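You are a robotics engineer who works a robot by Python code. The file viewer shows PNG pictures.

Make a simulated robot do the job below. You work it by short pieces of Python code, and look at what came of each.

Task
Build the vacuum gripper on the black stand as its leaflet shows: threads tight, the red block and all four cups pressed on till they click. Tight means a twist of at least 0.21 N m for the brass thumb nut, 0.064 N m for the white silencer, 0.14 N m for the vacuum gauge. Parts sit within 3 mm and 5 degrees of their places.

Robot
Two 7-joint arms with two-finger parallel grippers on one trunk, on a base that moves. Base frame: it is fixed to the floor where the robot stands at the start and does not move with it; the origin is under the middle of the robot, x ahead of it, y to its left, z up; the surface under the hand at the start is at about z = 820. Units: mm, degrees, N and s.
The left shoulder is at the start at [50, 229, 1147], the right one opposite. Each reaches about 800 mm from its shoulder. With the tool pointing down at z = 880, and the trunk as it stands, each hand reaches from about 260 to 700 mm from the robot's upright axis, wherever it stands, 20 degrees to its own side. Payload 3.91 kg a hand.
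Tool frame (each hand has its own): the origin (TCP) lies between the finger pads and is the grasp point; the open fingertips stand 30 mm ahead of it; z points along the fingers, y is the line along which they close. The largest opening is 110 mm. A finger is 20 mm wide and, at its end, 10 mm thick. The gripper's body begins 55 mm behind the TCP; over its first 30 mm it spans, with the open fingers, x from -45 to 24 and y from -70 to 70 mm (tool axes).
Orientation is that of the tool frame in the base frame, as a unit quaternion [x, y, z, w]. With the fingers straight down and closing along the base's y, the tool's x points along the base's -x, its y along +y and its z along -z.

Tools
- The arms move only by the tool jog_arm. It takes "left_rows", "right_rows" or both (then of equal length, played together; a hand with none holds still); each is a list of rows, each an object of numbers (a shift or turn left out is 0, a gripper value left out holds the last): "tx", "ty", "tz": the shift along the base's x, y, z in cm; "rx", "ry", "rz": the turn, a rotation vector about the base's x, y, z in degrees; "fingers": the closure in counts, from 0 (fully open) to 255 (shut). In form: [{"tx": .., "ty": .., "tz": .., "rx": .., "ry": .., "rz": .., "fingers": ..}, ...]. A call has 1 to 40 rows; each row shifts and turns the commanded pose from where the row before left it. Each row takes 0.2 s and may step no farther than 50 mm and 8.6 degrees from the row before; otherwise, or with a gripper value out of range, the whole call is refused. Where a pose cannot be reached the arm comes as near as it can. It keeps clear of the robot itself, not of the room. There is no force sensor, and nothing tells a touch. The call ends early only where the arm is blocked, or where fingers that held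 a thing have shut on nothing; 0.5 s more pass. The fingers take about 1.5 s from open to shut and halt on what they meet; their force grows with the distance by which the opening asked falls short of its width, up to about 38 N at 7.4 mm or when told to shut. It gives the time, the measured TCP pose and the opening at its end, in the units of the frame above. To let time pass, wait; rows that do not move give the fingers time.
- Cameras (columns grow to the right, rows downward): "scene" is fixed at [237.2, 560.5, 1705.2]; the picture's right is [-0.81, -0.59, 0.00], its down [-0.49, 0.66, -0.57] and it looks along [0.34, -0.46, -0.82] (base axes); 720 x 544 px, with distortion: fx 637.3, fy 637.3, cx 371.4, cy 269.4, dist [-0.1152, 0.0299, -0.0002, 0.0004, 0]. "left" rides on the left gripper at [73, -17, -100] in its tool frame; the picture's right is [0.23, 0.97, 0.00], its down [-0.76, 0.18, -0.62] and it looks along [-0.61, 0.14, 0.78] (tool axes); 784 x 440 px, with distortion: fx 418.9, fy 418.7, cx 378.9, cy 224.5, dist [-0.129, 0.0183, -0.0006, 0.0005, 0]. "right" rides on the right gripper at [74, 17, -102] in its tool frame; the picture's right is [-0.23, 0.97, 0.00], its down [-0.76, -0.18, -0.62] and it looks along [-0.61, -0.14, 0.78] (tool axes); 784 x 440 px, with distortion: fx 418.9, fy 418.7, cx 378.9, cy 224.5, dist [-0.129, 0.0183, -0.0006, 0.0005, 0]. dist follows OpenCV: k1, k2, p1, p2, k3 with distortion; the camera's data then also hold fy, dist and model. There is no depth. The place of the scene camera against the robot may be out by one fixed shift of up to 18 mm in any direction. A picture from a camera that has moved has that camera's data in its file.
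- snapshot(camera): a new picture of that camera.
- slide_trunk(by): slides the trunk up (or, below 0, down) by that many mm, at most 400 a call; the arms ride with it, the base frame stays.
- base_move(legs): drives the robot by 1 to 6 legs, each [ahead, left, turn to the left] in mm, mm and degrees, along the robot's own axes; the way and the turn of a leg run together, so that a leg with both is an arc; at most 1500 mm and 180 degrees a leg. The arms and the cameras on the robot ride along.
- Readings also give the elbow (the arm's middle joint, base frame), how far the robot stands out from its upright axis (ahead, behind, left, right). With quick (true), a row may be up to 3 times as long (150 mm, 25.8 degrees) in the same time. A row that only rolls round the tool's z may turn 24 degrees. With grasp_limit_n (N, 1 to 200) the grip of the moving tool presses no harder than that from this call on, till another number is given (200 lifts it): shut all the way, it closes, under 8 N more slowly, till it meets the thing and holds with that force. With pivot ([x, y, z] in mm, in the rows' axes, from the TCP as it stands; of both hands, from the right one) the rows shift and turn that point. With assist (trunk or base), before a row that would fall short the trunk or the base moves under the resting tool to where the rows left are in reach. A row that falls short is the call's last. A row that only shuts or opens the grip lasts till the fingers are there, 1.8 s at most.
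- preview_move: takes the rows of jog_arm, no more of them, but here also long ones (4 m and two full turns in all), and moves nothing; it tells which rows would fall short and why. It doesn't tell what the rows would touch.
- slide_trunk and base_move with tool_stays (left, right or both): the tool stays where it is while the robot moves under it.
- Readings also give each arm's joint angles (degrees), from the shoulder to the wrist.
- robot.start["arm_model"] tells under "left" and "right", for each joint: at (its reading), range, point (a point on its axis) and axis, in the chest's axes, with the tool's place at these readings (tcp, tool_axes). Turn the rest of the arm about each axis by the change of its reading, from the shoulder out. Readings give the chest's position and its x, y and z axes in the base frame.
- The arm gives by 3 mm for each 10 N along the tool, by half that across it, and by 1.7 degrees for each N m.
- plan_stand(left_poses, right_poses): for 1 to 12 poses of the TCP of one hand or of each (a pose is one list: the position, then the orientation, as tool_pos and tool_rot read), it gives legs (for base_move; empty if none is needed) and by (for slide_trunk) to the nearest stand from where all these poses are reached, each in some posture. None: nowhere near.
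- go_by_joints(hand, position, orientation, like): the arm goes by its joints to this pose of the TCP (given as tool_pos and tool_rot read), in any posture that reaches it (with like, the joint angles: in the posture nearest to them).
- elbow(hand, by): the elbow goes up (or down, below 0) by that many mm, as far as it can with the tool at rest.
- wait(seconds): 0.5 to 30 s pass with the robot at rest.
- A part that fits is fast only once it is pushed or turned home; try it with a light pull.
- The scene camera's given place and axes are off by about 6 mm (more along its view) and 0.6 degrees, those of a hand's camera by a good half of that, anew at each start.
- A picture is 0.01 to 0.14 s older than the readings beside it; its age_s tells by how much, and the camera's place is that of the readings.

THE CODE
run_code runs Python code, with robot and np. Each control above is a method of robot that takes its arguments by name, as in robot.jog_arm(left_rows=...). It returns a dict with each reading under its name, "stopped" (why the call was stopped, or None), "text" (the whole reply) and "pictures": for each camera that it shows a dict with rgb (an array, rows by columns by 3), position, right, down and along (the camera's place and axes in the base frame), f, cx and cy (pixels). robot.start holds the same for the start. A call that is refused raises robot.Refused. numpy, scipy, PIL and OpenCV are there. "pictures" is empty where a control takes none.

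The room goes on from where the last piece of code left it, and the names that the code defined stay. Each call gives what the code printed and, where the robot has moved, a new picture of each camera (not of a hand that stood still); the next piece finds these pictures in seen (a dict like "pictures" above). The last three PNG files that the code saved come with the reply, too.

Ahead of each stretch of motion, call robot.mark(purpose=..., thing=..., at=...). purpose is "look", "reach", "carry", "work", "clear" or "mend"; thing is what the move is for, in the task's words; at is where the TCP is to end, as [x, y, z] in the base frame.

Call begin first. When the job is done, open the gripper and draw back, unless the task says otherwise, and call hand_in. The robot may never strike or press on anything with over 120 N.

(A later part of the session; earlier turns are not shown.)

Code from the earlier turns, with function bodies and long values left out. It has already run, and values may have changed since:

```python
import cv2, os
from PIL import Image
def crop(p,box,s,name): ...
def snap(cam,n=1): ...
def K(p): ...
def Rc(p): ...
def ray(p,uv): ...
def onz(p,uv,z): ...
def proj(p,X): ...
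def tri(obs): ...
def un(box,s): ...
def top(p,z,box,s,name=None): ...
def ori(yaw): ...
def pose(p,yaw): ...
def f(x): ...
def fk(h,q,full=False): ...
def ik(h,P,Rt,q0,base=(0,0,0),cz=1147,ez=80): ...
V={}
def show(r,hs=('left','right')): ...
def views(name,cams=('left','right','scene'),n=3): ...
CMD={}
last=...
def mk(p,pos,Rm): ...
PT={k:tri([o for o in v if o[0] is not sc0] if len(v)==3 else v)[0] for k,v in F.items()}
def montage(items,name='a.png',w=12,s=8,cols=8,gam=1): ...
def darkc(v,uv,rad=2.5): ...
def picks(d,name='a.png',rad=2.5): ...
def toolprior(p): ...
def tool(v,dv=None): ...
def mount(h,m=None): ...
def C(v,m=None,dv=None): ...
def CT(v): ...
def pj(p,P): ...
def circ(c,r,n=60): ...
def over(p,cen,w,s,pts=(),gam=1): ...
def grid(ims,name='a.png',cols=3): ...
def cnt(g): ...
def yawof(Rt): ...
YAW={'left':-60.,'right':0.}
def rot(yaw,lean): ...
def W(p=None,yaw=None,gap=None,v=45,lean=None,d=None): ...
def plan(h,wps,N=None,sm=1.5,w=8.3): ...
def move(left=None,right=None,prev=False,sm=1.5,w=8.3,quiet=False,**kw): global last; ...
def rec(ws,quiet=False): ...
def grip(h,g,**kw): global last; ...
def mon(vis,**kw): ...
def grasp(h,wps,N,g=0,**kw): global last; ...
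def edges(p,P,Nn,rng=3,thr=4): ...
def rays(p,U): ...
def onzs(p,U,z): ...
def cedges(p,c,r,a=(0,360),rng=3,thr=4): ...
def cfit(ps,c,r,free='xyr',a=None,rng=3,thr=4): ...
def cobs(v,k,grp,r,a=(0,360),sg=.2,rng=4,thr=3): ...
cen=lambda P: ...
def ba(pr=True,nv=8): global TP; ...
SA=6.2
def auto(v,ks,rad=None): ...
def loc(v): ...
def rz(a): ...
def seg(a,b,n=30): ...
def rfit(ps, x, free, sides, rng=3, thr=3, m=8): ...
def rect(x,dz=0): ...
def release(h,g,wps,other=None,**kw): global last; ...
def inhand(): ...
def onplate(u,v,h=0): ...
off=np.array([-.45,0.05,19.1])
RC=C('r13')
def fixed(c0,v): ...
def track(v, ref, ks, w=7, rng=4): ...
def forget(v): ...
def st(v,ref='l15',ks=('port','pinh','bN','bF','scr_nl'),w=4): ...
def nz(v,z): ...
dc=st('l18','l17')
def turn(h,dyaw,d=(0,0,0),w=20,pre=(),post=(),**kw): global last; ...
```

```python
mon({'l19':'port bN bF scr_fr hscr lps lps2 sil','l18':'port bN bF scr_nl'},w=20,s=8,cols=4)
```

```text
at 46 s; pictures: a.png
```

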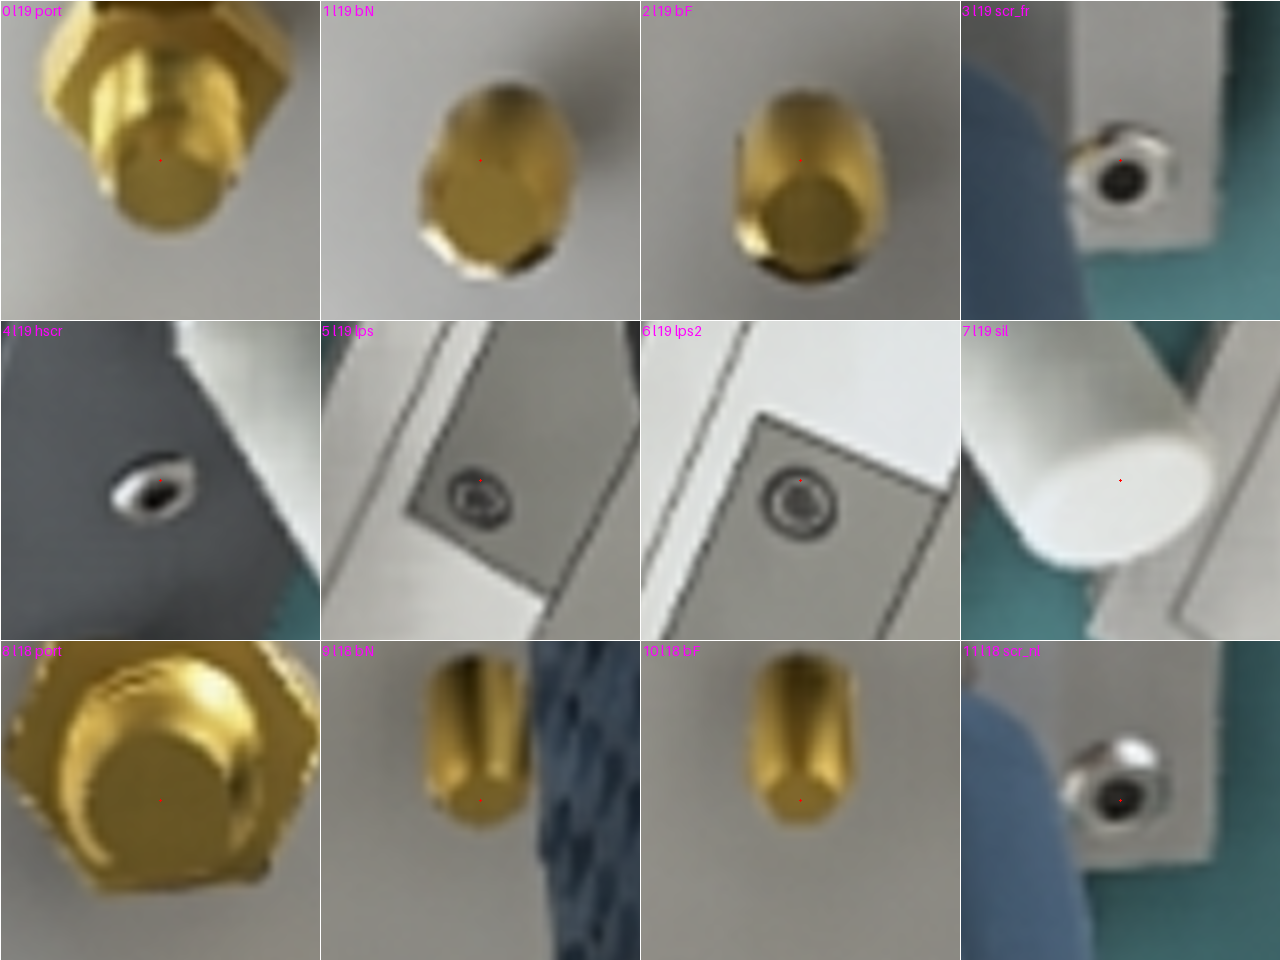

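```python
picks({0:(168,193,.3),1:(487,214,.4),2:(812,219,.3),3:(1122,182),4:(156,495),5:(479,500,.3),6:(800,505,.3),7:(1119,502),8:(159,806,.3),9:(483,800,.3),10:(800,800,.3),11:(1119,799)},rad=3.8)
ba(['stud','flange','pinh','port','bN','bF','sil'],3)
for k in('pinh','port','bN','bF'): print(k,rz(-SA).apply(PT[k]-PT['stud']))
for v in('l18','l19'):
    P,Rt=tool(v); print(P+Rt.apply(off))
print(last['text'])
```

```text
chi2 103.7 dof 259 [ 9.72 55.63 30.14] {'blue': 29.57, 'fl': 29.49, 'y': 12.07, 'g': 13.09, 'nuth': 4.29}
left [ 6.01  0.89 -7.53 -0.38  0.02 -0.11] [0.31 0.2  0.62 0.05 0.07 0.05]
right [ 1.06  1.98 -1.24  0.05  0.09  0.01] [0.32 0.25 0.64 0.06 0.07 0.06]
l15 [-0.28  0.06  0.19  0.01  0.01  0.02] [505.59  93.48 948.76] ('tool-cmd', array([-1.65, -0.28, -1.24]), array([0.03, 0.33, 0.3 ]))
l18 [-0.26 -0.67 -0.31  0.01  0.01 -0.02] [507.83  93.63 940.13] ('tool-cmd', array([-1.6 , -0.53,  2.13]), array([0.07, 0.3 , 0.27]))
l19 [-0.31  1.33 -0.63  0.01  0.01  0.03] [507.76  94.1  939.01] ('tool-cmd', array([-0.88, -0.21,  1.51]), array([ 0.02, -0.43,  0.11]))
stud [507.69  94.2  911.82] [0.19 0.21 0.76]
flange [507.64  94.14 875.18] [0.19 0.2  0.69]
pinh [488.13  92.42 901.19] [0.24 0.35 0.72]
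port [512.49  52.82 913.13] [0.21 0.23 0.67]
bN [495.54 135.42 910.22] [0.2  0.27 0.66]
bF [511.45 137.21 910.25] [0.2  0.26 0.66]
sil [690.13 -17.04 867.34] [0.46 0.37 0.78]
pinh [-19.64   0.34 -10.64]
port [  0.31 -41.65   1.31]
bN [-7.62 42.29 -1.6 ]
bF [ 8.39 42.35 -1.57]
[507.74  94.15 921.03]
[507.82  93.71 919.91]
t: 46.2
left_tool_pos: [506.8, 92.9, 939.6]
left_tool_rot: [0.777, 0.629, 0.004, 0.001]
left_finger_gap: 26.9
left_joint angles: [91.4, 21.1, -94.9, 109.2, 89.4, -85.6, -13.9]
left_elbow: [475.6, 389.7, 1154.9]
right_tool_pos: [545.5, -100.5, 1039.9]
right_tool_rot: [-0.3, 0.954, -0.001, 0.003]
right_finger_gap: 49.5
right_joint angles: [106.1, 45.1, -94.1, 110.9, -77.0, 92.8, -149.2]
right_elbow: [404.2, -364.5, 1210.3]
left joints allow a turn about the tool's z of: [150.0, -180.0]
trunk travel left (down, up): [-367.0, 136.0]
robot x, y, heading: [131.5, 73.2, 0.1]
stands out: [467.0, 295.0, 377.0, 495.0]
chest position: [129.4, 69.7, 1146.4]
chest axes: [[1.0, 0.0, 0.0003], [0.0, 1.0, -0.0001], [-0.0003, 0.0001, 1.0]]
at 46 s; pictures: none, as the robot has not moved
```

```python
RC=C('r13')
turn('left',-152,[-1.1,.3,-.5])
views(20); 
mon({'l20':'port bN bF scr_nl scr_nr pinh'},w=20,s=8,cols=3)
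grid([over(fixed(RC,v),[507.4,93.8,920],50,5) for v in('r19','r20')],'b.png',cols=2)
```

```text
left t 48.3 cmd [507.53  94.61 937.  ] -254.0 err [ 0.37 -0.01  1.6 ] [-0.45 -0.31  0.1 ] gap 26.9 q [90.3, 21.5, -94.5, 109.3, 88.6, -85.5, -166.1] cz 1151.1
at 48 s; pictures: scene, left, a.png, b.png
```

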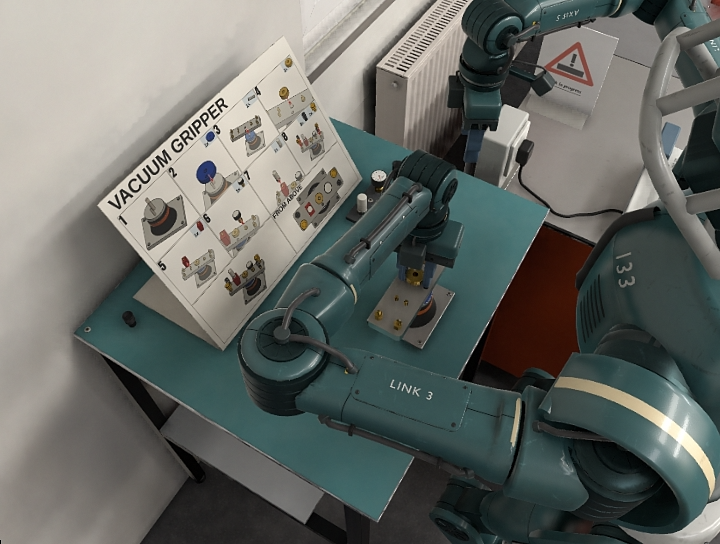

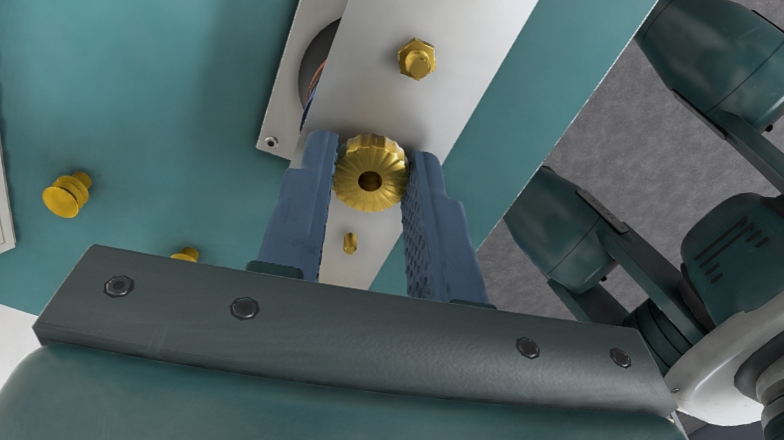

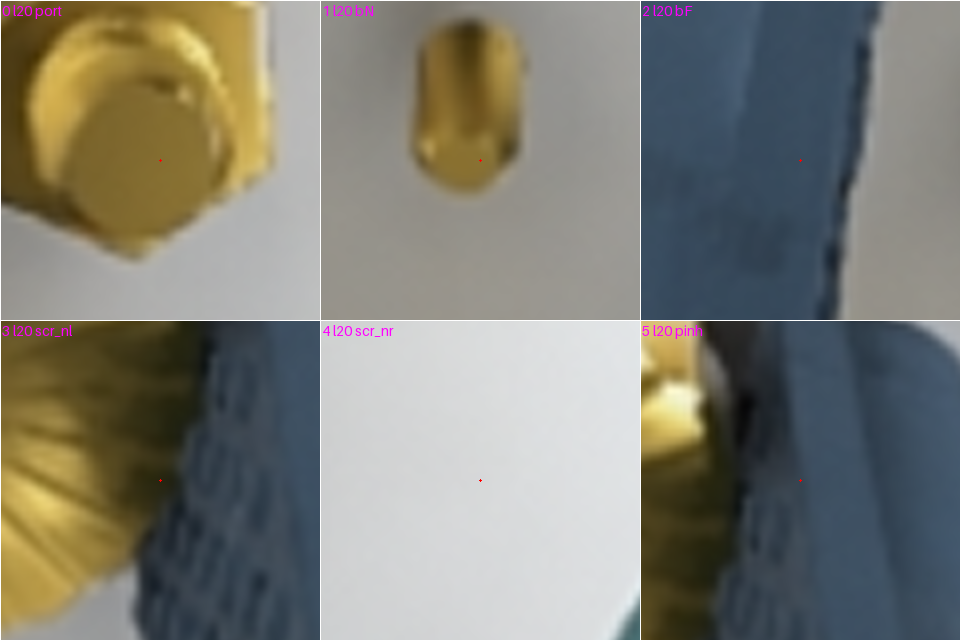

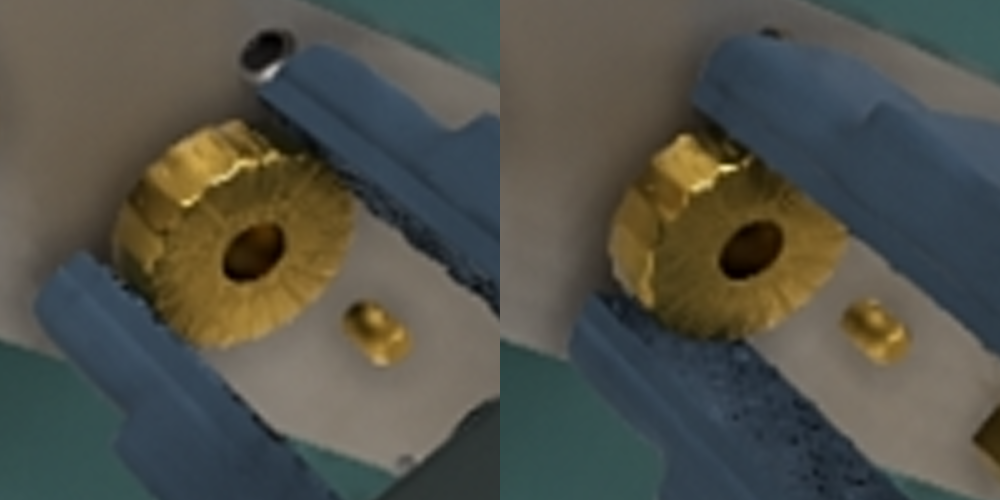

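```python
picks({0:(141,160,.3),1:(465,162,.3)}); auto('l20',['scr_fl']); loc('l20'); i=cobs('l20','y2','y',12,sg=.3); loc('l20')
P,Rt=tool('l20'); print(P+Rt.apply(off))
def shift(v,ref='r13',boxes=((535,60,600,150),(690,130,760,205))):
    o=[]
    for x0,y0,x1,y1 in boxes:
        g=lambda n:(lambda a:a-cv2.GaussianBlur(a,(0,0),3))(V[n]['rgb'].astype('f4')@np.float32([1,0,-1]))
        a=g(ref)[y0:y1,x0:x1]; M=np.float32([[1,0,x0],[0,1,y0]])
        try: cc,M=cv2.findTransformECC(a,g(v),M,cv2.MOTION_TRANSLATION,(3,50,1e-6),None,1); o.append([M[0,2]-x0,M[1,2]-y0,cc])
        except Exception: pass
    return np.array(o)
for v in('r18','r19','r20'): print(v,shift(v).ravel(),nz(v,920))
h2=cfit([CT('l20')],off,13.9,'xyr')
```

```text
l20 scr_fl [-1.84 -0.37]
l20 d [-0.77 -0.28 -0.31  0.02  0.04  0.03] res [-0.03 -0.46 -0.34 -0.29  0.79  1.06] tool-cmd [ 0.25 -0.82  2.31] [-0.35 -0.23  0.13]
circle [650.95 242.5  846.79  12.03] n [90] med 0.06
l20 d [-0.79 -0.3  -0.25  0.04  0.02  0.07] res [ 0.08 -0.41 -0.59 -0.6   0.92  0.54 -0.01  0.96] tool-cmd [ 0.24 -0.84  2.37] [-0.33 -0.25  0.16]
[507.65  94.12 920.26]
circle [507.27  93.75 920.97   4.3 ] n [90] med 0.06
r18 [-0.53 -0.71  0.94 -0.02 -1.07  0.5 ] 920.9694381165212
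circle [507.35  93.75 920.84   4.3 ] n [90] med 0.07
r19 [-0.2  -0.21  0.95  0.82 -0.45  0.28] 920.8383108358485
circle [507.29  93.75 920.2    4.3 ] n [90] med 0.06
r20 [-0.25 -0.37  0.94 -0.45 -1.15  0.38] 920.2047531939398
circle [-0.2   0.17 19.1  13.73] n [75] med 0.19
at 48 s; pictures: none, as the robot has not moved
```

```python
def cycle(h,dy,xy0,xy1,dz,g,N,z0=None,w=22):
    p=CMD[h][0]
    turn(h,dy,[xy0[0]-p[0],xy0[1]-p[1],0 if z0 is None else z0-p[2]],w=23,pre=[dict(fingers=cnt(g))],post=[dict(fingers=255)],grasp_limit_n=N)
    views('a',(h,),1)
    turn(h,-dy,[xy1[0]-xy0[0],xy1[1]-xy0[1],dz],w=w)
cycle('left',330,[509.0,94.2],[507.5,94.6],-1.3,37,20,z0=937.5,w=20)
views(21)
print(shift('r21').ravel(),nz('r21',919)); h2=cfit([CT('l21')],off,13.9,'xyr')
grid([over(CT(v),off,60,4) for v in('l20','la','l21')])
```

```text
left t 53.5 cmd [509.   94.2 937.5] 76.0 err [-2.1 -0.7 -1.4] [-0.09  0.38  0.03] gap 26.9 q [91.4, 21.2, -95.3, 108.6, 90.2, -85.2, 163.4] cz 1147.6
left t 57.5 cmd [507.5  94.6 936.2] -254.0 err [-1.1  0.3 -1.6] [-0.22 -0.19 -0.06] gap 26.5 q [90.9, 21.5, -95.0, 109.4, 89.1, -85.1, -166.1] cz 1148.1
circle [506.85  93.75 919.21   4.3 ] n [90] med 0.07
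[ 0.43 -0.8   0.94  1.32 -0.67  0.26] 919.2091683686456
circle [-0.87  0.19 19.1  14.09] n [71] med 0.18
at 57 s; pictures: scene, left, a.png
```

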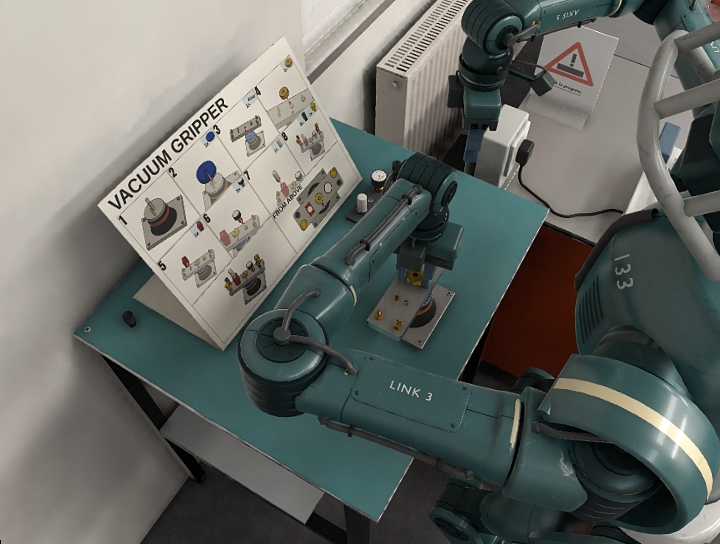

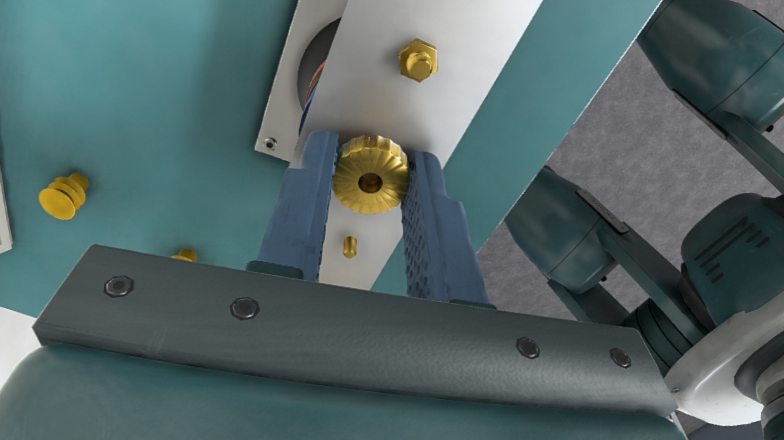

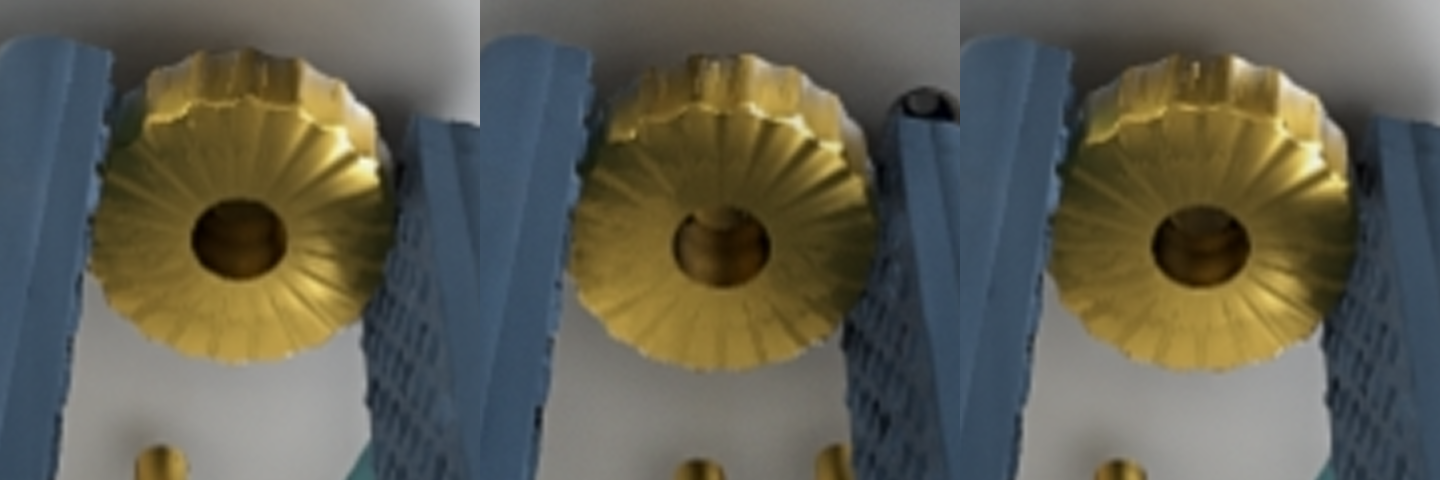

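```python
def yawerr(v):
    h=V[v]['cam']; return np.degrees((tool(v)[1]*V[v]['cmd'][1].inv()).as_rotvec())[2]
def stroke(h,dy,xy0,xy1,dz,g,N,n,thr=.45,z0=None,w=18,tag='a'):
    p=CMD[h][0]
    turn(h,dy,[xy0[0]-p[0],xy0[1]-p[1],0 if z0 is None else z0-p[2]],w=23,pre=[dict(fingers=cnt(g))],post=[dict(fingers=255)],grasp_limit_n=N)
    views(tag+'0',(h,),1); vs=[h[0]+tag+'0']; print('yaw err',yawerr(vs[-1]))
    for i in range(n):
        turn(h,-dy/n,np.array([xy1[0]-xy0[0],xy1[1]-xy0[1],dz])/n,w=w)
        views(tag+str(i+1),(h,),1); vs.append(h[0]+tag+str(i+1)); e=yawerr(vs[-1]); print('yaw err',e)
        if e>thr: break
    return vs
print([round(yawerr(v),2) for v in('l19','l20','l21')])
vs=stroke('left',330,[509.0,94.2],[507.7,94.6],-1.1,37,20,2)
views(22); print(shift('r22').ravel(),nz('r22',918))
grid([over(CT(v),off,60,4) for v in vs])
```

```text
[np.float64(0.11), np.float64(0.16), np.float64(0.06)]
left t 62.4 cmd [509.   94.2 936.2] 76.0 err [-1.4  1.  -0.4] [-0.09  0.38  0.35] gap 26.6 q [90.4, 21.4, -94.6, 108.7, 89.5, -85.7, 163.6] cz 1148.1
yaw err 0.34245362969774146
left t 65.0 cmd [508.35  94.4  935.65] -89.0 err [-1.75  0.   -1.25] [ 0.01 -0.26 -0.03] gap 26.6 q [91.2, 21.0, -95.3, 109.0, 89.2, -85.1, -1.0] cz 1147.2
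yaw err -0.036602396570565805
left t 67.5 cmd [507.7  94.6 935.1] -254.0 err [-1.7  2.  -0.9] [-0.38 -0.21 -0.15] gap 26.6 q [91.3, 21.5, -96.0, 109.3, 89.2, -84.2, -166.3] cz 1149.5
yaw err -0.04870552080904107
circle [507.    93.75 917.83   4.3 ] n [90] med 0.07
[-0.04 -0.93  0.94  0.95 -0.84  0.28] 917.8258744037939
at 67 s; pictures: scene, a.png
```

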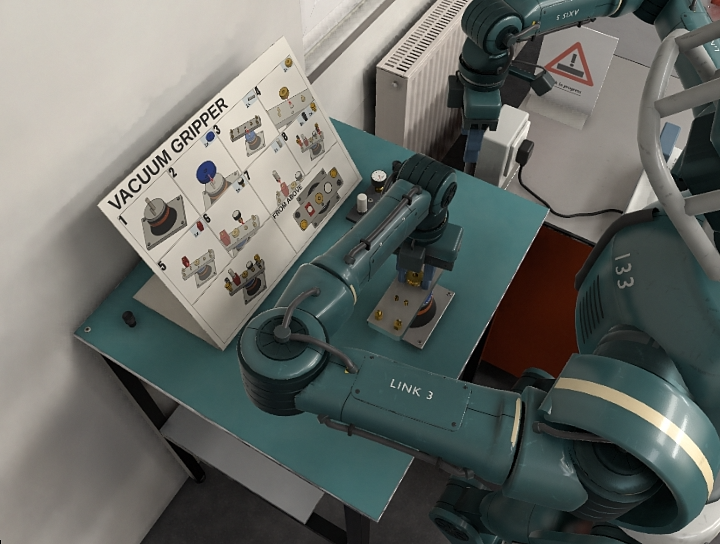

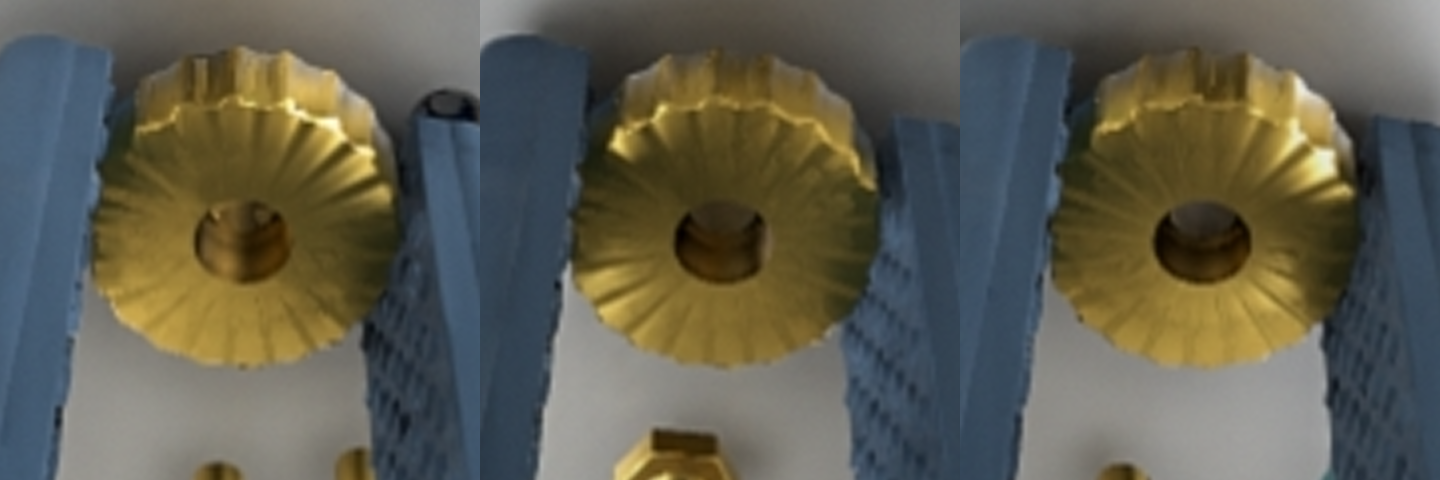

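```python
vs=stroke('left',330,[509.0,94.2],[507.9,94.4],-.9,37,20,3)
views(23); print(shift('r23').ravel(),nz('r23',917.3))
grid([over(CT(v),off,48,4) for v in vs],cols=4)
```

```text
left t 72.2 cmd [509.   94.2 935.1] 76.0 err [-1.3  0.5 -2.7] [-0.41  0.42  0.19] gap 26.7 q [90.2, 21.4, -94.9, 108.8, 89.1, -85.3, 163.5] cz 1147.6
yaw err 0.16635046867895206
left t 74.2 cmd [508.63  94.27 934.8 ] -34.0 err [-1.63 -0.37 -3.  ] [ 0.07 -0.17  0.17] gap 26.6 q [89.9, 21.0, -95.2, 108.9, 88.1, -85.4, 54.1] cz 1152.4
yaw err 0.17615804500810964
left t 76.1 cmd [508.27  94.33 934.5 ] -144.0 err [-1.37 -0.53 -2.3 ] [-0.15 -0.46 -0.25] gap 26.6 q [91.7, 21.2, -95.9, 109.5, 89.3, -84.4, -55.9] cz 1145.2
yaw err -0.1700797604538999
left t 78.0 cmd [507.9  94.4 934.2] -254.0 err [-1.8  2.4 -2.3] [-0.15 -0.1  -0.15] gap 26.6 q [90.2, 21.4, -95.4, 109.3, 88.4, -84.8, -166.3] cz 1150.0
yaw err -0.20835698647837092
circle [506.68  93.75 917.05   4.3 ] n [90] med 0.08
[-1.    0.42  0.22] 917.0469141347589
at 78 s; pictures: scene, a.png
```

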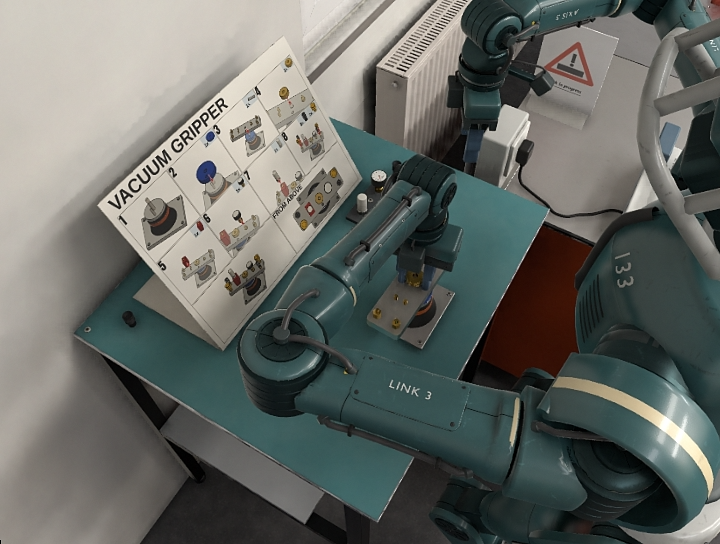

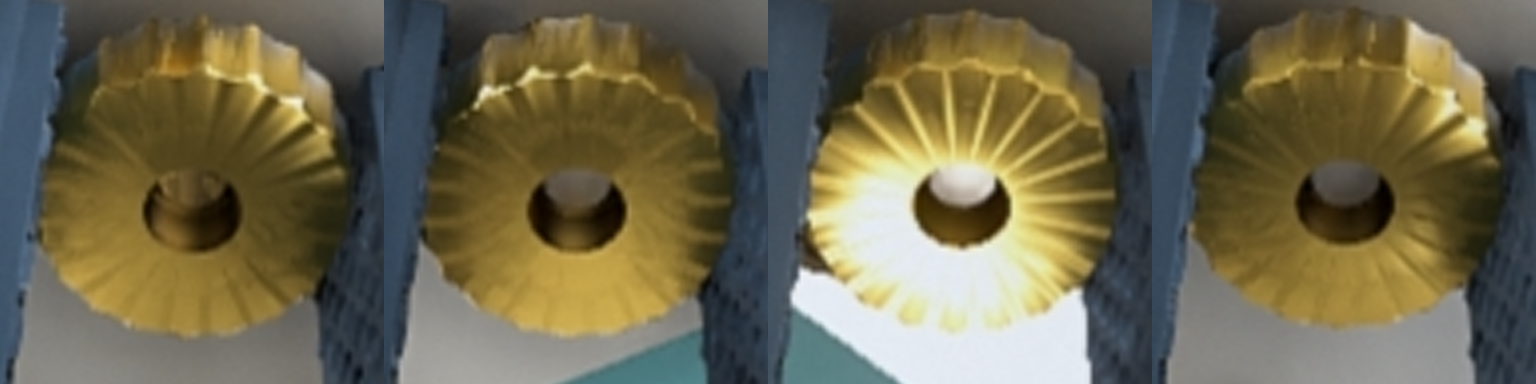

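```python
def unwrap(v,z=16,r0=5,r1=16,c=None):
    p=CT(v)
    if c is None: c=cfit([p],[0,0,z],4.3,'xy',rng=6)[:3]
    a=np.radians(np.arange(-180,180,.25)); rr=np.arange(r1,r0,-.07)
    P=c+np.stack([rr[:,None]*np.cos(a),rr[:,None]*np.sin(a),0*rr[:,None]*a],-1); u=pj(p,P).astype('f4')
    return cv2.remap(p['rgb'],u[...,0],u[...,1],cv2.INTER_CUBIC)
Image.fromarray(np.vstack([unwrap(v) for v in vs+['l23']])).save('a.png')
for v in vs+['l23','l22']: print(v,tool(v)[0]-V[v]['cmd'][0],np.degrees((tool(v)[1]*V[v]['cmd'][1].inv()).as_rotvec()))
for v in('r22','r23'):
    auto(v,['scr_nr','scr_nl']); track(v,'r13',['hscr','gauge','lps']); loc(v); forget(v)
    x=rfit([C(v)],[507.8,94.2,901.6,-84.3,96,28],[0,1,2,3],[[0,1,3]],rng=4)
grid([over(C(v),[507.4,93.8,905],130,2.8,[rect(x)]) for v in('r22','r23')],'b.png',cols=2)
```

```text
circle [-0.59  0.07 16.    4.3 ] n [86] med 0.08
circle [-0.44  0.13 16.    4.3 ] n [90] med 0.04
circle [ 0.19  0.06 16.    4.3 ] n [90] med 0.07
circle [ 0.38 -0.04 16.    4.3 ] n [90] med 0.05
circle [ 0.37 -0.03 16.    4.3 ] n [90] med 0.04
la0 [-0.26  0.38 -2.26] [-0.31  0.29  0.17]
la1 [-0.53 -0.49 -1.84] [ 0.12 -0.21  0.18]
la2 [-0.57 -0.49 -1.78] [-0.2  -0.45 -0.17]
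la3 [-0.49  1.29 -1.65] [-0.18 -0.06 -0.21]
l23 [-0.49  1.29 -1.65] [-0.18 -0.06 -0.21]
l22 [-0.7   1.53 -0.6 ] [-0.3  -0.16 -0.05]
r22 scr_nr [-0.29  0.04]
r22 scr_nl [-0.39 -0.04]
  hscr [-0.75  0.12] 0.94;  gauge [-0.75  0.38] 0.94;  lps [-0.62 -0.12] 0.96;
r22 d [-0.09 -0.31  0.82 -0.   -0.01  0.  ] res [ 0.44 -0.07 -0.03 -0.2  -0.34  0.5  -0.84  0.14  0.33  0.  ] tool-cmd [ 0.41 -0.67  0.53] [-0.06 -0.28 -0.1 ]
rect [507.82  94.46 901.52 -83.77  96.    28.  ] [20, 44, 45] 0.06
r23 scr_nr [0.42 0.04]
r23 scr_nl [0.39 0.05]
  hscr [-0.25  0.5 ] 0.96;  gauge [-0.25  0.5 ] 0.96;  lps [-0.38  0.12] 0.98;
r23 d [ 0.08 -0.36  0.15 -0.01 -0.01 -0.  ] res [ 0.15  0.02 -0.11 -0.1  -0.4  -0.08 -0.41 -0.11  0.46  0.39] tool-cmd [ 1.15 -0.69  0.5 ] [-0.12 -0.14 -0.08]
rect [507.97  93.6  901.92 -85.77  96.    28.  ] [20, 43, 29] 0.07
at 78 s; pictures: a.png, b.png
```

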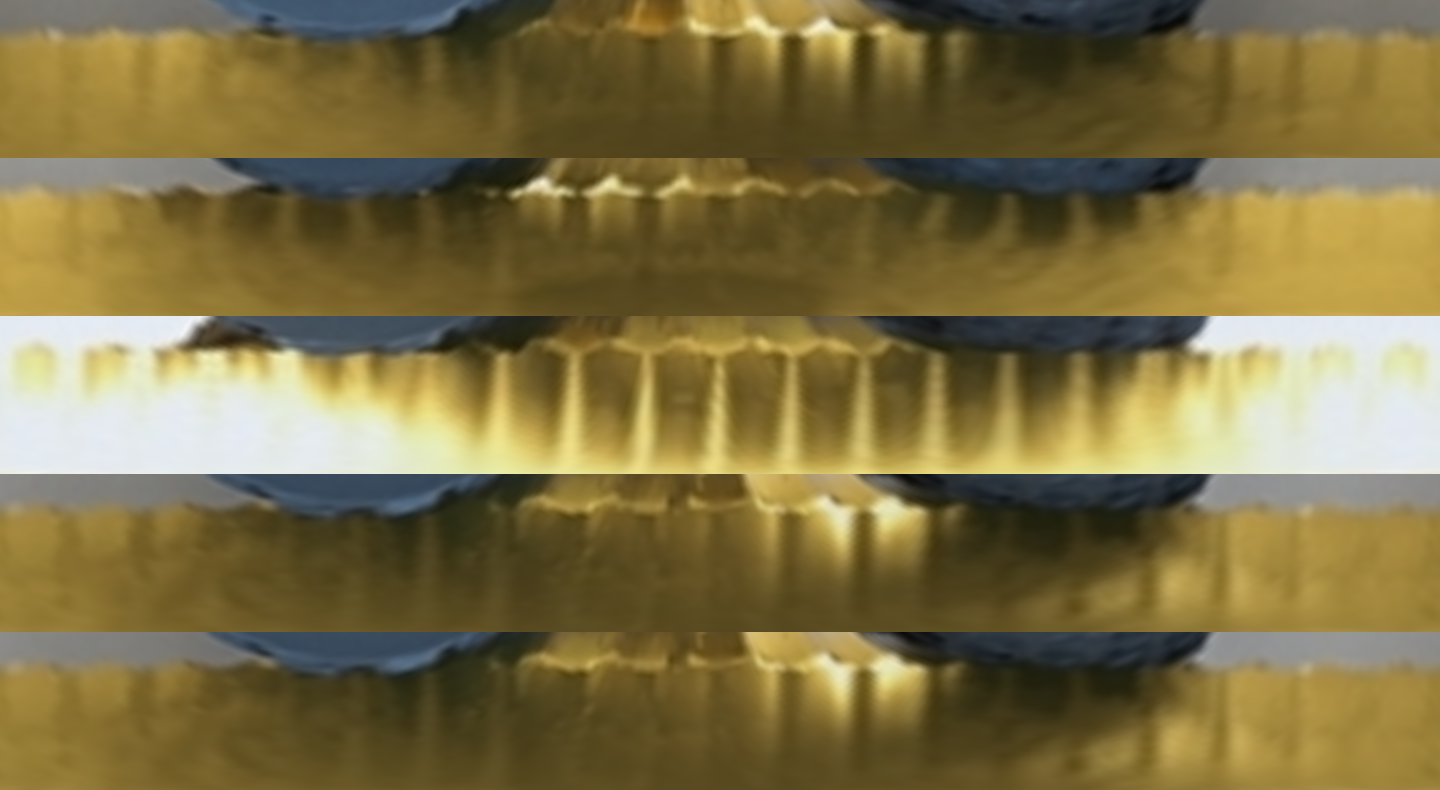

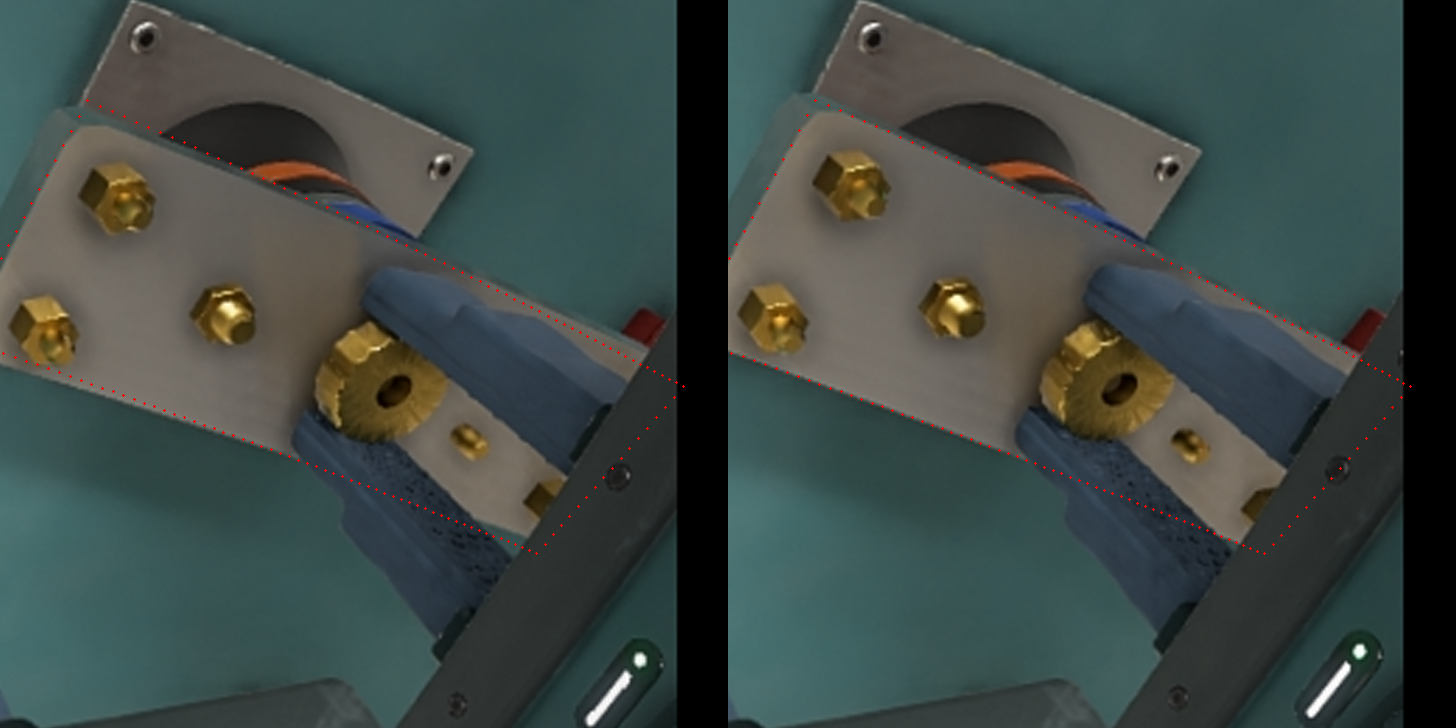

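```python
def hp(v,**kw):
    g=np.log(unwrap(v,**kw).astype('f4')[...,:2].mean(2)+5); g=cv2.GaussianBlur(g,(0,0),sigmaX=5,sigmaY=2)-cv2.GaussianBlur(g,(0,0),sigmaX=5,sigmaY=10); 
    g=g/np.sqrt(cv2.GaussianBlur(g*g,(0,0),30)+1e-6); return g
U=[hp(v,r0=5.2,r1=12.3) for v in vs+['l22']]
Image.fromarray(np.clip(np.vstack(U)*50+128,0,255).astype('u1')).save('a.png')
for i,j in((0,1),(0,2),(0,3),(1,2),(1,3),(2,3),(4,0),(4,1),(4,2),(4,3)):
    c=np.fft.irfft((np.fft.rfft(U[j],axis=1)*np.conj(np.fft.rfft(U[i],axis=1))).sum(0))/np.linalg.norm(U[i])/np.linalg.norm(U[j])
    from scipy.signal import find_peaks
    pk=find_peaks(np.r_[c[-5:],c,c[:5]])[0]-5; pk=sorted(set(pk%1440),key=lambda k:-c[k])[:4]; print(i,j,[(k/4,round(float(c[k]),2)) for k in map(int,pk)])
```

```text
circle [-0.59  0.07 16.    4.3 ] n [86] med 0.08
circle [-0.44  0.13 16.    4.3 ] n [90] med 0.04
circle [ 0.19  0.06 16.    4.3 ] n [90] med 0.07
circle [ 0.38 -0.04 16.    4.3 ] n [90] med 0.05
circle [ 1.21 -0.11 16.    4.3 ] n [90] med 0.04
0 1 [(0.0, 0.41), (341.75, 0.22), (147.0, 0.14), (154.75, 0.14)]
0 2 [(359.0, 0.17), (15.75, 0.1), (341.75, 0.07), (334.75, 0.07)]
0 3 [(359.5, 0.49), (190.75, 0.23), (17.25, 0.22), (166.75, 0.2)]
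1 2 [(0.0, 0.33), (18.75, 0.31), (35.5, 0.27), (174.5, 0.26)]
1 3 [(359.75, 0.42), (18.0, 0.26), (27.75, 0.21), (345.75, 0.19)]
2 3 [(359.5, 0.18), (342.75, 0.14), (192.75, 0.12), (200.25, 0.11)]
4 0 [(354.25, 0.35), (4.5, 0.33), (162.0, 0.23), (178.25, 0.22)]
4 1 [(355.25, 0.31), (159.25, 0.22), (317.0, 0.17), (141.25, 0.16)]
4 2 [(162.5, 0.16), (7.0, 0.15), (24.25, 0.12), (353.25, 0.12)]
4 3 [(4.25, 0.53), (330.5, 0.19), (189.25, 0.15), (33.5, 0.15)]
at 78 s; pictures: a.png
```

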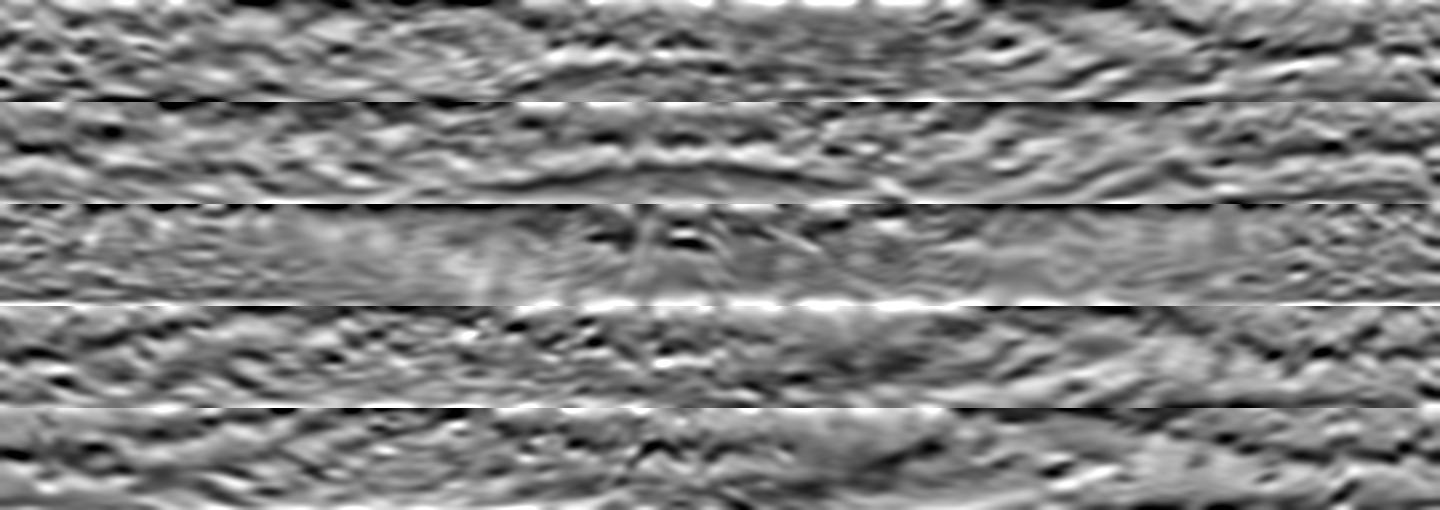

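```python
import io,contextlib
def q(fn,*a,**k):
    with contextlib.redirect_stdout(io.StringIO()): return fn(*a,**k)
def rloc(v):
    q(auto,v,['scr_nr','scr_nl']); q(track,v,'r13',['hscr','gauge','lps']); q(loc,v); forget(v)
for v in('r18','r19','r20','r21','r22','r23'):
    rloc(v); print(v,q(cfit,[C(v)],[507.6,94.0,919],4.3,'xz',rng=4))
ims=[]
for v in ['l21','l22']+vs[:3]+['l23']:
    p=CT(v); c=q(cfit,[p],[0,0,16],4.3,'xy',rng=6); s_=q(cfit,[p],c[:3]+[0,0,6 if v!='l21' else 7.5],3.2,'z',a=[(130,230)],rng=2,thr=1); print(v,c,s_[2]-c[2]); ims.append(over(p,c[:3],16,8,[circ(c[:3],4.3,24),circ(s_[:3],3.2,24)],gam=.6))
grid(ims,cols=6)
for v in('l21','l22','l23'):
    q(auto,v,['scr_fl']); q(track,v,'l20',['y2']+(['port','bN'] if v!='l23' else []),w=5); loc(v); forget(v); print(tool(v)[0])
    print(q(rfit,[C(v)],[507.8,94.2,901.6,-85.8 if v=='l23' else -83.8,96,28],[0,2,3],[[1,3]],rng=4,m=45))
grid([over(C(v),(375,150),90,4) for v in('l22','l23')],'b.png',cols=2)
```

```text
r18 [507.59  94.   921.38   4.3 ]
r19 [507.52  94.   920.75   4.3 ]
r20 [507.54  94.   920.22   4.3 ]
r21 [507.49  94.   919.09   4.3 ]
r22 [507.56  94.   917.93   4.3 ]
r23 [507.63  94.   916.87   4.3 ]
l21 [ 0.77 -0.15 16.    4.3 ] 6.813105805418793
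l22 [ 1.21 -0.11 16.    4.3 ] 5.97021657470669
la0 [-0.59  0.07 16.    4.3 ] 5.942162554957623
la1 [-0.44  0.13 16.    4.3 ] 5.280038252114128
la2 [ 0.19  0.06 16.    4.3 ] 4.864319200255554
l23 [ 0.37 -0.03 16.    4.3 ] 4.582935112015157
l21 d [ 0.48 -0.16  0.65  0.06 -0.01  0.04] res [ 1.6   0.89 -1.81  0.24 -1.04 -0.66  0.68 -0.12] tool-cmd [ 0.16 -0.31 -0.14] [-0.22 -0.15  0.1 ]
[507.66  94.29 936.06]
[508.22  94.2  902.17 -83.96  96.    28.  ]
l22 d [ 0.45 -1.25  0.17  0.02  0.01 -0.07] res [ 1.26  1.8  -1.8  -1.37  0.02 -0.36 -0.32 -0.41] tool-cmd [-0.25  0.28 -0.43] [-0.28 -0.15 -0.12]
[507.45  94.88 934.67]
[508.15  94.2  902.16 -83.89  96.    28.  ]
l23 d [-0.12 -0.67 -0.2   0.   -0.02  0.05] res [ 0.   -1.34  0.26  1.98] tool-cmd [-0.61  0.61 -1.85] [-0.17 -0.09 -0.15]
[507.29  95.01 932.35]
[508.07  94.2  901.94 -85.88  96.    28.  ]
at 78 s; pictures: a.png, b.png
```

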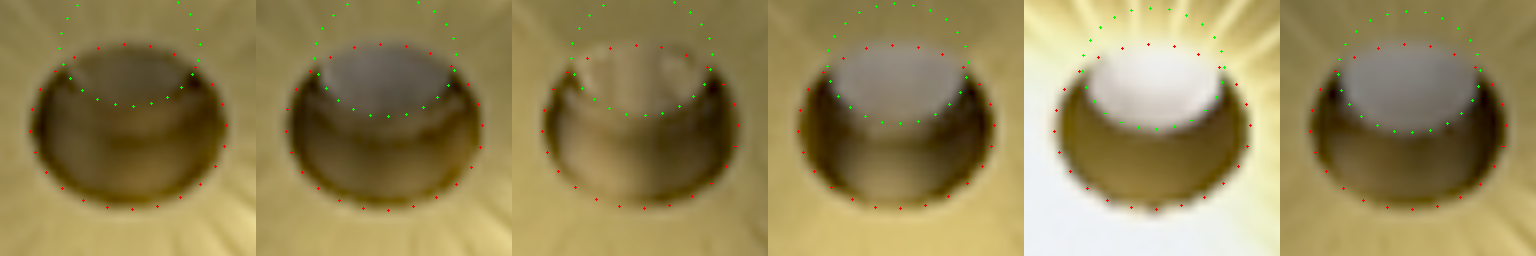

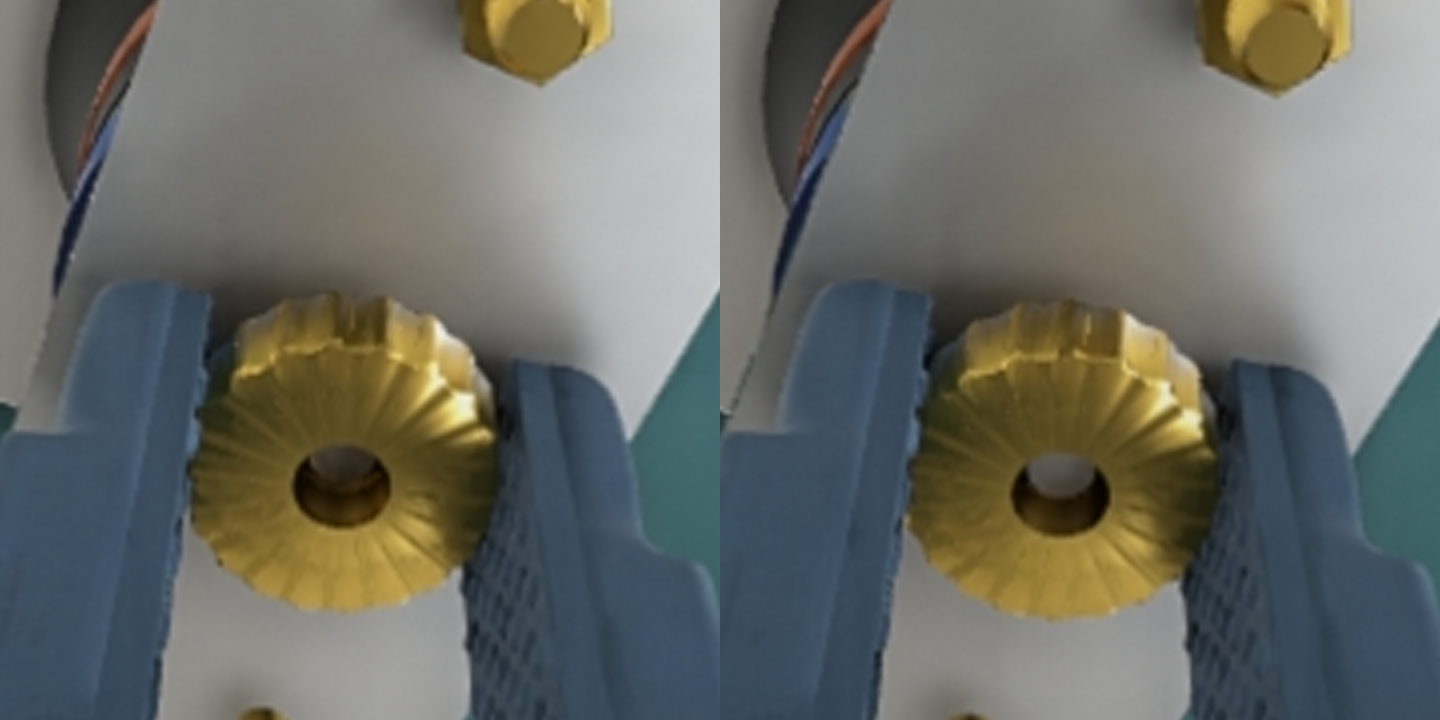

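```python
robot.mark(purpose='mend',thing='grey plate',at=[508,94,925])
release('left',37,[W(d=[0,0,3.5],v=4),W([508.2,94.5,938],yaw=-83.8)],w=22,sm=1)
release('left',68,[W([508.2,94.5,926],v=8)],sm=.7)
views(24,('left',))
print(tool('l24')[0]-CMD['left'][0])
print(rfit([C('l24')],[507.8,94.2,901.6,-85.8,96,28],[0,2,3],[[1,3]],rng=4,m=45))
```

```text
left t 80.8 cmd [508.2  94.5 938. ] -83.8 err [-3.7  1.5 -2.7] [-0.06 -0.18  0.04] gap 36.6 q [90.9, 21.4, -95.2, 109.6, 89.1, -85.2, 4.6] cz 1149.4
left t 82.3 cmd [508.2  94.5 926. ] -83.8 err [-1.3 -1.6 -0.7] [ 0.33  0.09 -0.04] gap 67.4 q [90.6, 20.7, -97.0, 108.8, 88.5, -83.9, 4.3] cz 1149.5
[-1.24 -1.69  0.14]
rect [508.46  94.2  902.46 -85.86  96.    28.  ] [50, 49] 0.04
[508.46  94.2  902.46 -85.86  96.    28.  ]
at 82 s; pictures: scene, left
```

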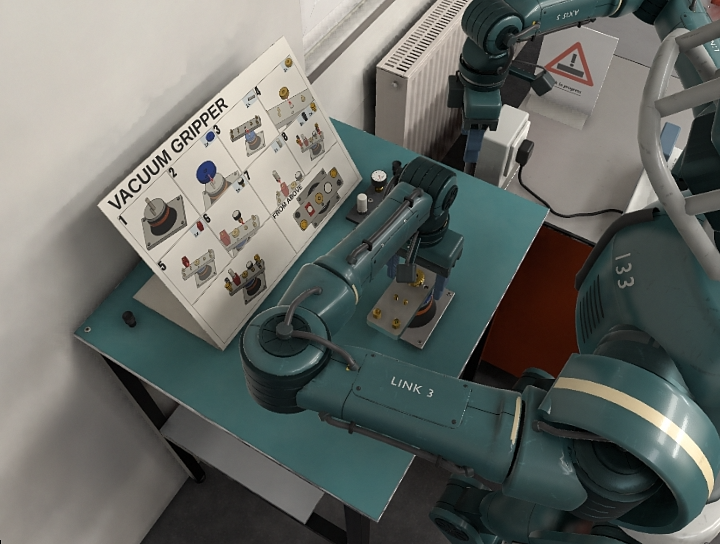

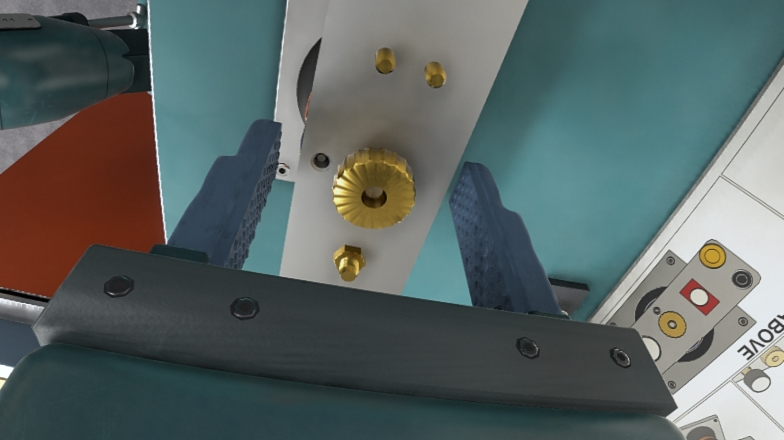

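```python
grasp('left',[W(d=[1.2,.6,0])],15,sm=.5)
views(25)
print(rfit([C('l25')],[507.8,94.2,901.8,-84.2,96,28],[0,2,3],[[1,3]],rng=6,m=45))
rloc('r25'); x=rfit([C('r25')],[507.8,94.2,901.6,-84.2,96,28],[0,1,2,3],[[0,1,3]],rng=4)
```

```text
left t 83.4 cmd [509.4  95.1 926. ] -83.8 err [-3.1 -0.2 -1.8] [ 0.41  0.01 -0.04] gap 56.4 q [90.6, 20.8, -97.0, 108.7, 88.4, -83.9, 4.1] cz 1149.5
rect [507.36  94.2  901.27 -85.1   96.    28.  ] [50, 49] 0.04
[507.36  94.2  901.27 -85.1   96.    28.  ]
rect [507.37  93.68 901.33 -85.11  96.    28.  ] [20, 38, 34] 0.06
at 83 s; pictures: scene, left
```

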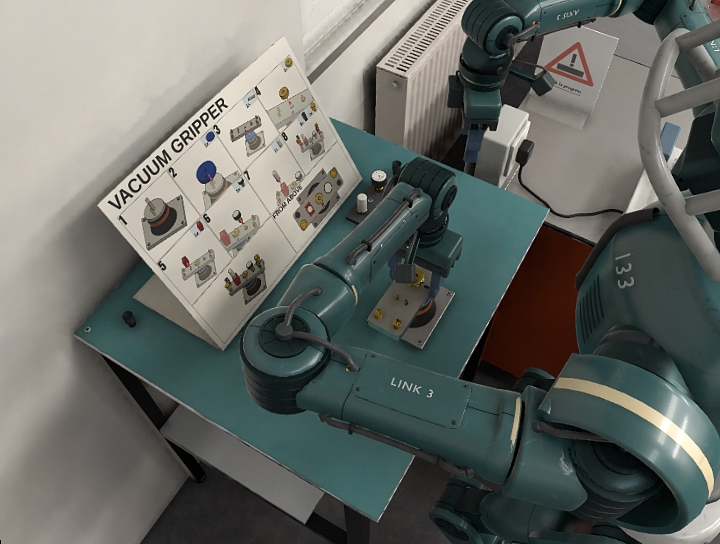

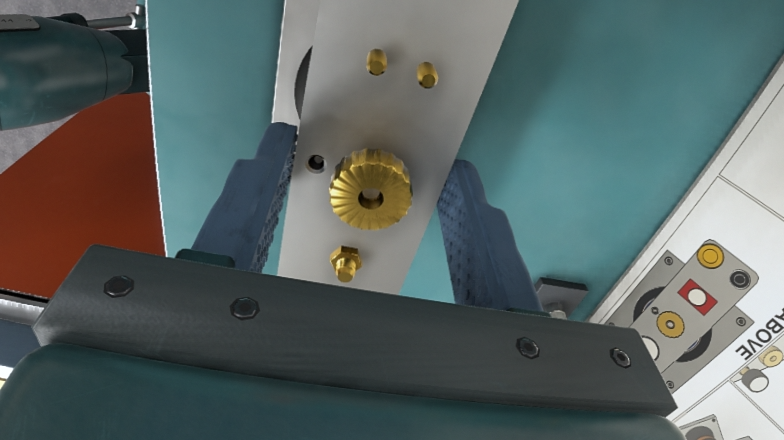

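```python
move(left=[W(yaw=-82.4)],sm=.5)
views(26)
rloc('r26'); x=rfit([C('r26')],[507.6,94.0,901.6,-84,96,28],[0,1,2,3],[[0,1,3]],rng=4)
if abs(x[3]+83.8)<.6:
    robot.mark(purpose='reach',thing='brass thumb nut',at=[508,94,937])
    release('left',63,[W([509.2,94.9,937.5],v=8,yaw=-75)],sm=.7)
    views(27); rloc('r27'); x=rfit([C('r27')],[507.6,94.0,901.6,-84,96,28],[0,1,2,3],[[0,1,3]],rng=4)
    print(tool('l27')[0],cfit([CT('l27')],[0,0,19.5],4.3,'xy',rng=6))
```

```text
left t 83.9 cmd [509.4  95.1 926. ] -82.4 err [-3.  -0.2 -1.8] [ 0.25  0.01 -0.06] gap 56.3 q [90.5, 20.9, -96.9, 108.7, 88.4, -84.0, 5.5] cz 1149.5
rect [507.35  93.53 901.63 -83.66  96.    28.  ] [20, 39, 34] 0.07
left t 85.4 cmd [509.2  94.9 937.5] -75.0 err [-2.6  0.1 -0.2] [ 0.1  -0.15  0.11] gap 63.2 q [91.3, 21.1, -95.7, 109.0, 89.5, -84.9, 13.0] cz 1149.5
rect [507.43  93.62 901.56 -83.56  96.    28.  ] [20, 43, 34] 0.06
circle [-0.02  0.22 19.5   4.3 ] n [86] med 0.07
[507.5   94.46 937.19] [-0.02  0.22 19.5   4.3 ]
at 85 s; pictures: scene, left
```

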